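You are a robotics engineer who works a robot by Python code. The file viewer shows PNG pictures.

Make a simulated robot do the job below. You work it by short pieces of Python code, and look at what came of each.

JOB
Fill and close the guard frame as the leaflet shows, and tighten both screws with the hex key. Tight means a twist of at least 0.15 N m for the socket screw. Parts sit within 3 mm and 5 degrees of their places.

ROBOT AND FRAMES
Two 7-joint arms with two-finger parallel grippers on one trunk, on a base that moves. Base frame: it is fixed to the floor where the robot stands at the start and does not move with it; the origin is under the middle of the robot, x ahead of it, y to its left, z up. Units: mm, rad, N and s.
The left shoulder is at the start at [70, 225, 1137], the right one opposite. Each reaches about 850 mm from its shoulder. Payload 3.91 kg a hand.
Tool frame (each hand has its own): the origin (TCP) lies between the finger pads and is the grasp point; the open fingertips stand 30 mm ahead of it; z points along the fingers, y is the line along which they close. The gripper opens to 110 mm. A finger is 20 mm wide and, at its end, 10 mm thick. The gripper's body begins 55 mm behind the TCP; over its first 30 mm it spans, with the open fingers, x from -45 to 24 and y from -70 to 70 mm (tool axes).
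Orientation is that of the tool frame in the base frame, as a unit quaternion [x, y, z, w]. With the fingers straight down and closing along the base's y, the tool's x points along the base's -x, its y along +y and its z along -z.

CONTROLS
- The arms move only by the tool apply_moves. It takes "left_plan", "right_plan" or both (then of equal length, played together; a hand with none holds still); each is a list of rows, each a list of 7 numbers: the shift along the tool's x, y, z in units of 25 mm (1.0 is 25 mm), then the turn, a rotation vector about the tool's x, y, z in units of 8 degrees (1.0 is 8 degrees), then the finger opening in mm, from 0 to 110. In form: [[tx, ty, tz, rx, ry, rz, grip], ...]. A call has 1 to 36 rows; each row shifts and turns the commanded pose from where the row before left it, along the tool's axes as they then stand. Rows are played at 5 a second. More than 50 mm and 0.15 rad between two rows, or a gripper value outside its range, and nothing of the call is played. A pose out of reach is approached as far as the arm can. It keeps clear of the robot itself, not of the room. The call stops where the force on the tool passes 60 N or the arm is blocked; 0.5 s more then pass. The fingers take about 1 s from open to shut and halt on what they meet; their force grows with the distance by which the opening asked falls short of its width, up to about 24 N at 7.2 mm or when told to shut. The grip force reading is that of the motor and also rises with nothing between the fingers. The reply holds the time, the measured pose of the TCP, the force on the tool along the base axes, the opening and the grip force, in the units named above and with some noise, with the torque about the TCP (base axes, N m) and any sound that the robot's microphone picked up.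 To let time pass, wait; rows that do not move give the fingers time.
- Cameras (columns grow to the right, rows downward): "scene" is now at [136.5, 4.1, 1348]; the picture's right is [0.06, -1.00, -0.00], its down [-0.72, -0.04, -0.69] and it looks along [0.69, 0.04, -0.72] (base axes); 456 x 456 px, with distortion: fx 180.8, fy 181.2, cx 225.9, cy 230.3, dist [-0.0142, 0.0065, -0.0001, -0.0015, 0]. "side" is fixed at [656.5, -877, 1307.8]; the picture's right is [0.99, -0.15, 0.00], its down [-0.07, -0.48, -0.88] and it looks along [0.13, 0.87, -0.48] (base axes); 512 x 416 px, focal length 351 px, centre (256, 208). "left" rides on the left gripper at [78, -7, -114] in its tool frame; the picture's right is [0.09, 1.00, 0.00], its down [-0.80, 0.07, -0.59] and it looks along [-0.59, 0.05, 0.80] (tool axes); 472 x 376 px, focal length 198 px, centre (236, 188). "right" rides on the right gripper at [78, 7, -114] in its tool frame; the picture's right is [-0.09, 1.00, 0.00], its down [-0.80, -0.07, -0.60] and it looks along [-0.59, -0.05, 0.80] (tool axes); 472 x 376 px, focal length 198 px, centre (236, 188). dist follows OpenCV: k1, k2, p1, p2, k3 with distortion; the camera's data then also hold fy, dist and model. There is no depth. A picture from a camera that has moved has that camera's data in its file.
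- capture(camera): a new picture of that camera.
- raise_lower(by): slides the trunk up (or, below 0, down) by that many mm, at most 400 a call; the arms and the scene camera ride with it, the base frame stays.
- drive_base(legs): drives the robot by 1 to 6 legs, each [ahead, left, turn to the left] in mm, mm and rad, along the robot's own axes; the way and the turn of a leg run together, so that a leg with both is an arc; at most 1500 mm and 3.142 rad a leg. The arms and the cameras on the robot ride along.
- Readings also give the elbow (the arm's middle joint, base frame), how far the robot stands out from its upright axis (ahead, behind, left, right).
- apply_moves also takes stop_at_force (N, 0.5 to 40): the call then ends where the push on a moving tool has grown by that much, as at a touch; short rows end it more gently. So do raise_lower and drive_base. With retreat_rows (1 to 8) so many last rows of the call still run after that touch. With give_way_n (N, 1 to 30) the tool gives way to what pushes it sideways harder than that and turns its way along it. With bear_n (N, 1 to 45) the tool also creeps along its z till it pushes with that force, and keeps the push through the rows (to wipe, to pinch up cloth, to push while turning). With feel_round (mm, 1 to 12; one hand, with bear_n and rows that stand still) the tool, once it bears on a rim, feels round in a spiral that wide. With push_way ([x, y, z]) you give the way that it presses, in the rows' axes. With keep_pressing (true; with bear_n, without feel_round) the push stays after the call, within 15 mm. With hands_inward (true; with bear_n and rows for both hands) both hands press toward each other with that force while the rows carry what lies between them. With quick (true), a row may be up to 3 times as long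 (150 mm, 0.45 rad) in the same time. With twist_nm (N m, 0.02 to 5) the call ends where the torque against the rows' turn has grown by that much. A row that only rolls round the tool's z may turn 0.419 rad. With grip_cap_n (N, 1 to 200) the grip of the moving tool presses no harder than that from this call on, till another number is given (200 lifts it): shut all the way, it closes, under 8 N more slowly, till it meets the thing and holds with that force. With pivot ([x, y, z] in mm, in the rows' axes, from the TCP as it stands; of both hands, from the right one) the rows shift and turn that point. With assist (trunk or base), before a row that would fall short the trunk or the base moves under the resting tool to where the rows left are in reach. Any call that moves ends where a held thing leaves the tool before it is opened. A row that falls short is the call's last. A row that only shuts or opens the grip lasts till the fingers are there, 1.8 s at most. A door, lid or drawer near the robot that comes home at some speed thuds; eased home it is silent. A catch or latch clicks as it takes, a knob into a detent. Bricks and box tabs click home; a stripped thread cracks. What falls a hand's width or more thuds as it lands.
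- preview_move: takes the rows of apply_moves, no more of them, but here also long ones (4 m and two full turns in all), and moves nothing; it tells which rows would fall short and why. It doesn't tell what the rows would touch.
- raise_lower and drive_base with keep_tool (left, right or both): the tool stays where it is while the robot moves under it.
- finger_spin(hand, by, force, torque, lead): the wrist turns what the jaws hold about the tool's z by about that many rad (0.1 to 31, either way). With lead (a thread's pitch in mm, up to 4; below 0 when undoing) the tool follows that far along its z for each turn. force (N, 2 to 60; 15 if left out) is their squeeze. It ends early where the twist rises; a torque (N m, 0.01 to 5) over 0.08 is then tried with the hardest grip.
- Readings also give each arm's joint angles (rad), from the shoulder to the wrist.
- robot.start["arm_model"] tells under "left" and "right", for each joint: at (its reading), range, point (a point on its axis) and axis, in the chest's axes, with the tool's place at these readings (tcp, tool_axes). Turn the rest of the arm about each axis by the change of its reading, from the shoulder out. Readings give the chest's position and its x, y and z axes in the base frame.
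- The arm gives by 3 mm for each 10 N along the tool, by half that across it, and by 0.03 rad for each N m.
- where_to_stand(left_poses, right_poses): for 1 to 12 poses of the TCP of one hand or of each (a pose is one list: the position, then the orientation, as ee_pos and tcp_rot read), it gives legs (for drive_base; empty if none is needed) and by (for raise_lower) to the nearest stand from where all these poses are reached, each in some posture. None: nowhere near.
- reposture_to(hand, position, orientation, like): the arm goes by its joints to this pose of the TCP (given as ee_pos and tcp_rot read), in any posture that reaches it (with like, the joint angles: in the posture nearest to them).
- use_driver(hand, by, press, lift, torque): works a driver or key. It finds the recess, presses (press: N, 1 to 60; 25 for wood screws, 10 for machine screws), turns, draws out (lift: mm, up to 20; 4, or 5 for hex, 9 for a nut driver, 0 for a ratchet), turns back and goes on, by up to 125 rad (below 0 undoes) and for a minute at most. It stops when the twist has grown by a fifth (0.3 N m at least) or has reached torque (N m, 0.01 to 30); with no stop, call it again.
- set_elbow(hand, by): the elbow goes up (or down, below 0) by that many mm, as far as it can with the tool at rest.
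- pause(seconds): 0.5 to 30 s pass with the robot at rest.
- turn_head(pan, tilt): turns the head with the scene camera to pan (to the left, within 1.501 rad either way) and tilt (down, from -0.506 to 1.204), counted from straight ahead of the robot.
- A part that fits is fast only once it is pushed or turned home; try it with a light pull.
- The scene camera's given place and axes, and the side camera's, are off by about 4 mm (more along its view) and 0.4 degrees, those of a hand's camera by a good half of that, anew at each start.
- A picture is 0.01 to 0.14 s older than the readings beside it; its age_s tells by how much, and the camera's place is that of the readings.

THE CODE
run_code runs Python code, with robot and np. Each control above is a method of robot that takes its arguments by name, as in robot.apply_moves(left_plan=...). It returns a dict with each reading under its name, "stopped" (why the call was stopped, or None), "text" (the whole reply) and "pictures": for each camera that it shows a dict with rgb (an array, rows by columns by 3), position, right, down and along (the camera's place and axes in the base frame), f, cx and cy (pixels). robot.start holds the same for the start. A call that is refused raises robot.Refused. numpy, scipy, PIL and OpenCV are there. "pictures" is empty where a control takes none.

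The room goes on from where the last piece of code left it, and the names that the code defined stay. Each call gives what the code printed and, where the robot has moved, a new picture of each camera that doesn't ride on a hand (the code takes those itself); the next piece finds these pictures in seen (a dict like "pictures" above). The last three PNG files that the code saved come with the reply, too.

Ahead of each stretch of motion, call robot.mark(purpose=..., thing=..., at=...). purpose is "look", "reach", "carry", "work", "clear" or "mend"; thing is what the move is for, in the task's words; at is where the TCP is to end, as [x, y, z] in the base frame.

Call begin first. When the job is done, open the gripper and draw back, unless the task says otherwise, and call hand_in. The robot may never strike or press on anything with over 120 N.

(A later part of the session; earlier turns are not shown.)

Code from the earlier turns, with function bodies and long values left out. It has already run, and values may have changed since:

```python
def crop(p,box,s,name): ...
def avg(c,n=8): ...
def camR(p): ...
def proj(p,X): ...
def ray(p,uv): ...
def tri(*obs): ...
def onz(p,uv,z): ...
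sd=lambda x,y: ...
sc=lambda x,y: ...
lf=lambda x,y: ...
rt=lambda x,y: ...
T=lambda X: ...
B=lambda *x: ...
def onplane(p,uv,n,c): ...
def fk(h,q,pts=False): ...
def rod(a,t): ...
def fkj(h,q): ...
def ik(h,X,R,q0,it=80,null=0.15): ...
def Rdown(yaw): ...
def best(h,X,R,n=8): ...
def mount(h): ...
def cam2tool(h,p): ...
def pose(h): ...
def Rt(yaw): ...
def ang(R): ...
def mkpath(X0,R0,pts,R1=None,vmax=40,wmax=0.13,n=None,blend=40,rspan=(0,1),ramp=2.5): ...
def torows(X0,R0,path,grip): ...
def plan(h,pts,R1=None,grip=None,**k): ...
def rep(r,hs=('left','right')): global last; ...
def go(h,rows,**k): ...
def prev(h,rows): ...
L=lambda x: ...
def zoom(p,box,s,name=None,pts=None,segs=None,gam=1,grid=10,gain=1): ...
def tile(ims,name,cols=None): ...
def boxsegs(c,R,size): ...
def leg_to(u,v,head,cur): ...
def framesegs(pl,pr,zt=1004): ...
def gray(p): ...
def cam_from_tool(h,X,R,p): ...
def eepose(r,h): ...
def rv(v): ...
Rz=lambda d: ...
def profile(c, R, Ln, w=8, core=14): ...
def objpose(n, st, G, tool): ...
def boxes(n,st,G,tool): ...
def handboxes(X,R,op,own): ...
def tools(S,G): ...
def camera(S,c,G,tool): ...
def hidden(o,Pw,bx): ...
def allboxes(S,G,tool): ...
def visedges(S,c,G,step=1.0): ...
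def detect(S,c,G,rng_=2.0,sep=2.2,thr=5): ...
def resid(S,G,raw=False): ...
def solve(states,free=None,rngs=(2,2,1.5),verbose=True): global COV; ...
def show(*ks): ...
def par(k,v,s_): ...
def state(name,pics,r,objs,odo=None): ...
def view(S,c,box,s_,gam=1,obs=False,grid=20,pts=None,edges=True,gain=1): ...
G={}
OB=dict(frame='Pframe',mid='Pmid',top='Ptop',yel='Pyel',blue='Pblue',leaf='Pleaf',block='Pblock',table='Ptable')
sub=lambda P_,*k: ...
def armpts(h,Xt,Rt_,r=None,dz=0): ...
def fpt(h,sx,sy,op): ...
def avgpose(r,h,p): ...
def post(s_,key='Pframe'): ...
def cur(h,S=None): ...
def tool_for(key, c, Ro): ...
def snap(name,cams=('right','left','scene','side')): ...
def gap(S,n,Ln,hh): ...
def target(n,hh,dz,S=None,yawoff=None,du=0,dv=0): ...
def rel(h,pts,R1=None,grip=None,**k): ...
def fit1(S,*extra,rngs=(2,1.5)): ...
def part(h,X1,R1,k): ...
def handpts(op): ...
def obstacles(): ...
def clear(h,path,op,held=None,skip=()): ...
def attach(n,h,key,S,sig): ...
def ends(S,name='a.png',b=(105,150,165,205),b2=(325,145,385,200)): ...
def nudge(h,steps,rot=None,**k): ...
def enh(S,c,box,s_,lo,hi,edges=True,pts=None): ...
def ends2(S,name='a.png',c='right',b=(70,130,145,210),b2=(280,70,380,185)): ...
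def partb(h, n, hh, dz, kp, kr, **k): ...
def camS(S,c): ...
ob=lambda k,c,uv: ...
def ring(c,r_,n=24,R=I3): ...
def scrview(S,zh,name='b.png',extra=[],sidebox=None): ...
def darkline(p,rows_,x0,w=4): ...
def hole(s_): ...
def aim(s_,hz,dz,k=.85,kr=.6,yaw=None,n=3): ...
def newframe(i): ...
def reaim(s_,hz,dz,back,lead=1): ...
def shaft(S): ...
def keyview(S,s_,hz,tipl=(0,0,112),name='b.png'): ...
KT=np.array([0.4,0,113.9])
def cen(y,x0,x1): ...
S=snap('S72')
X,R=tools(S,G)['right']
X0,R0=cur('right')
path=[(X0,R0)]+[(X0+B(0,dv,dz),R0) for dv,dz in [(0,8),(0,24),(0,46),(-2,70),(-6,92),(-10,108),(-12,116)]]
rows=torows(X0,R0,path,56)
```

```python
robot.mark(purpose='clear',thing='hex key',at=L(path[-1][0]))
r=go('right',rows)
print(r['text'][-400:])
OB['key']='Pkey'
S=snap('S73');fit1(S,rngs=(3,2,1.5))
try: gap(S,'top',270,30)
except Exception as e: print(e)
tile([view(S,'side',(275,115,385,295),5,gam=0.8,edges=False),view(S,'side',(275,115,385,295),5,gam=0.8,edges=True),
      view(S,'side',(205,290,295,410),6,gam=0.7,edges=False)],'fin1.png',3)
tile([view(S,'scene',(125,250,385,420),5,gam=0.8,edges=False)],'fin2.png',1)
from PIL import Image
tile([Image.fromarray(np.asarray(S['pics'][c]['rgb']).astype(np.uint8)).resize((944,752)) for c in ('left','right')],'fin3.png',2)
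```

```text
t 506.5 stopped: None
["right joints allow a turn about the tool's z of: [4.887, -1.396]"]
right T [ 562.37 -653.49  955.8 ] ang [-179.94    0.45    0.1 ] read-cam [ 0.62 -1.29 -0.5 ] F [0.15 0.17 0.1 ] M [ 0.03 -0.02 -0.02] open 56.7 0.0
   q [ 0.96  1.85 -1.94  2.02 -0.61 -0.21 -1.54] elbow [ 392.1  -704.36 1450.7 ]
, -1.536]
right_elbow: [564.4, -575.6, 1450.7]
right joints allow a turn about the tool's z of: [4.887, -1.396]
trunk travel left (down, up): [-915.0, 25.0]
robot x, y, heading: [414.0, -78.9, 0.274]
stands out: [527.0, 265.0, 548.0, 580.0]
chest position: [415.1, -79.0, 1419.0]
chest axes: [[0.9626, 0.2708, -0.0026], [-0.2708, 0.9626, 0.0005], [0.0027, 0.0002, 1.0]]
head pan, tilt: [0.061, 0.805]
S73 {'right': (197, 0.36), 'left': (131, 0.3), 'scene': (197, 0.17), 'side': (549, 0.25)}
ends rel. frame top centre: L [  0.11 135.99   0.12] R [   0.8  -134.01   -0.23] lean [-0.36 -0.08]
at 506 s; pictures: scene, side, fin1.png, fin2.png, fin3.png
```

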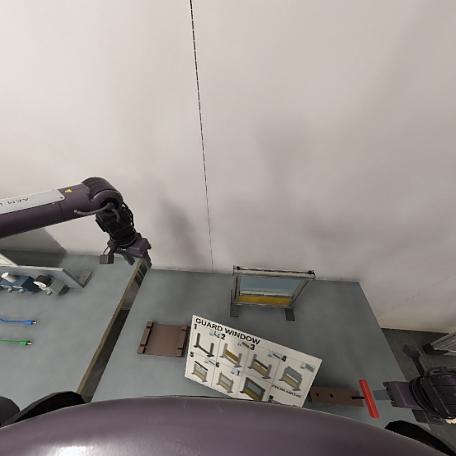

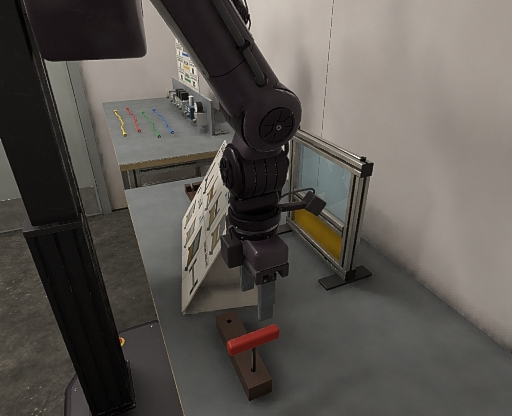

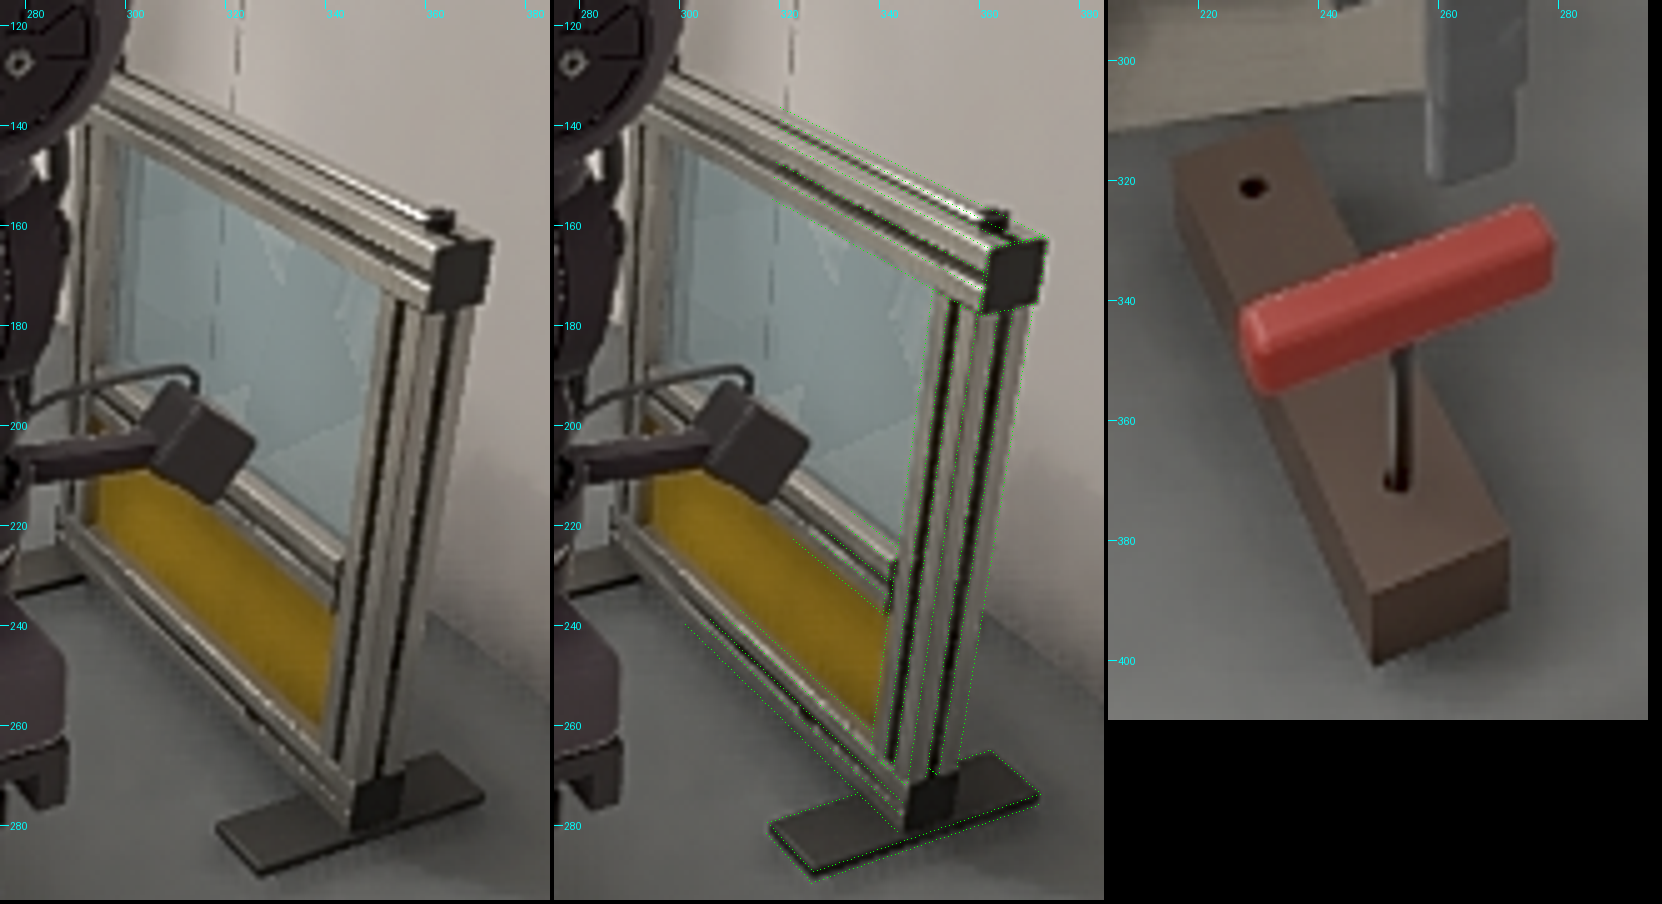

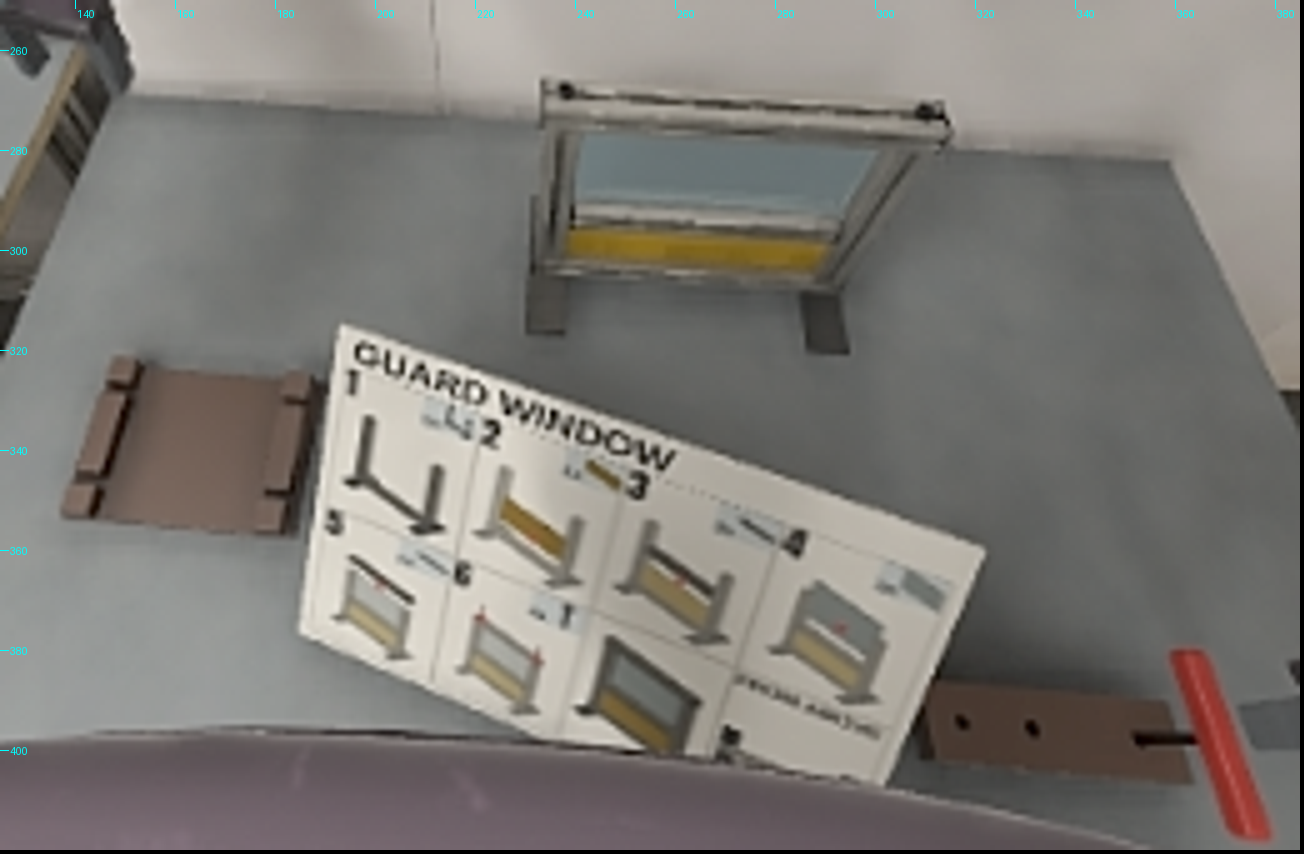

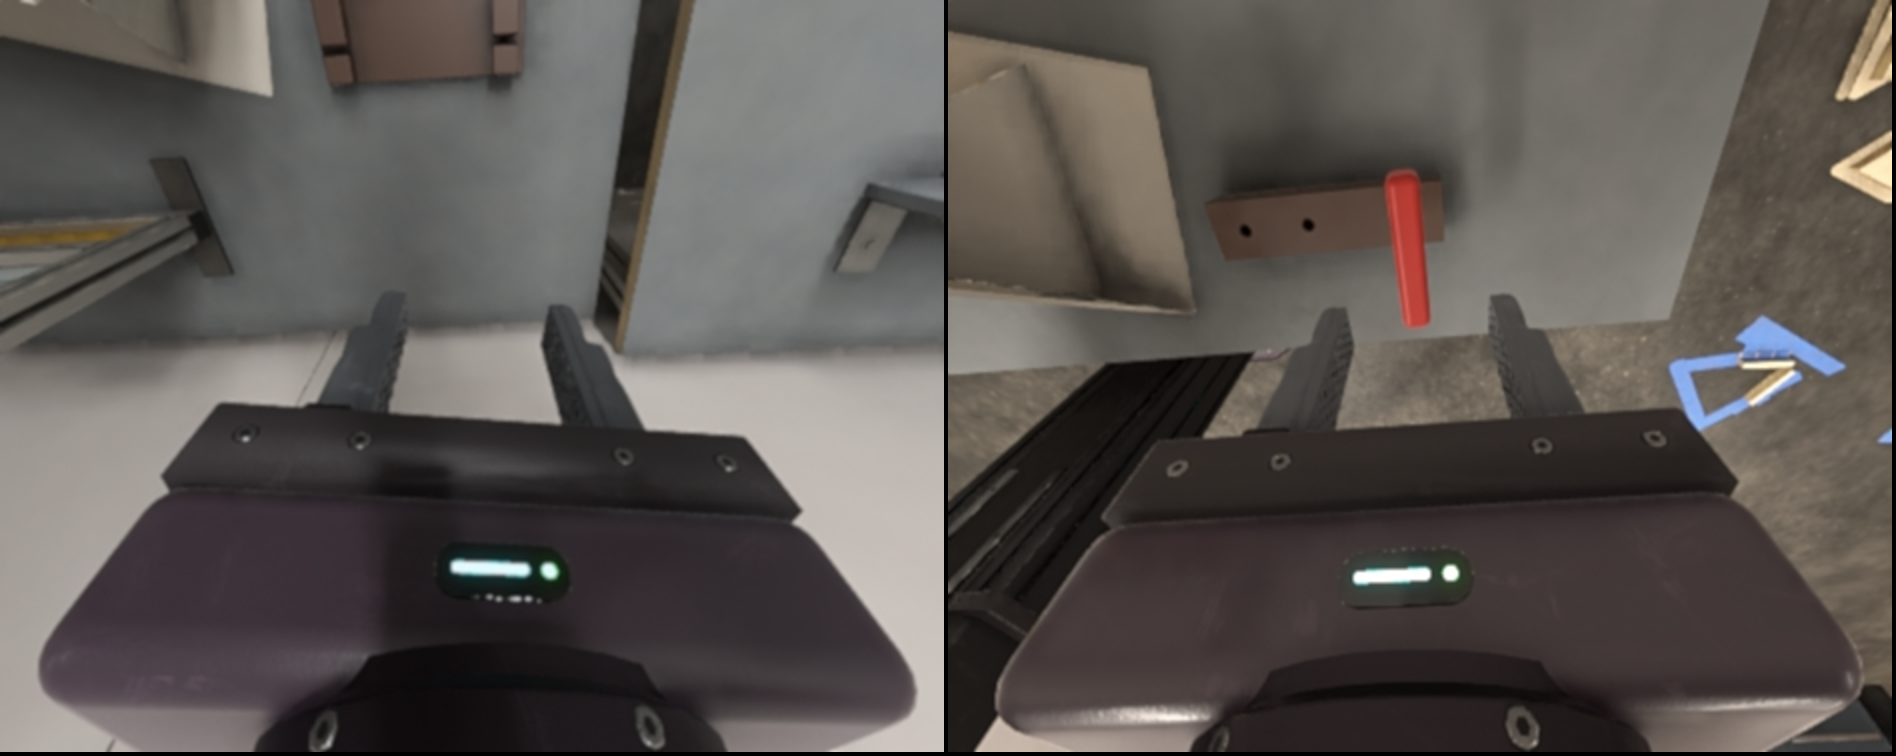

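Request:
hand_in()

```text
Handed in.
```

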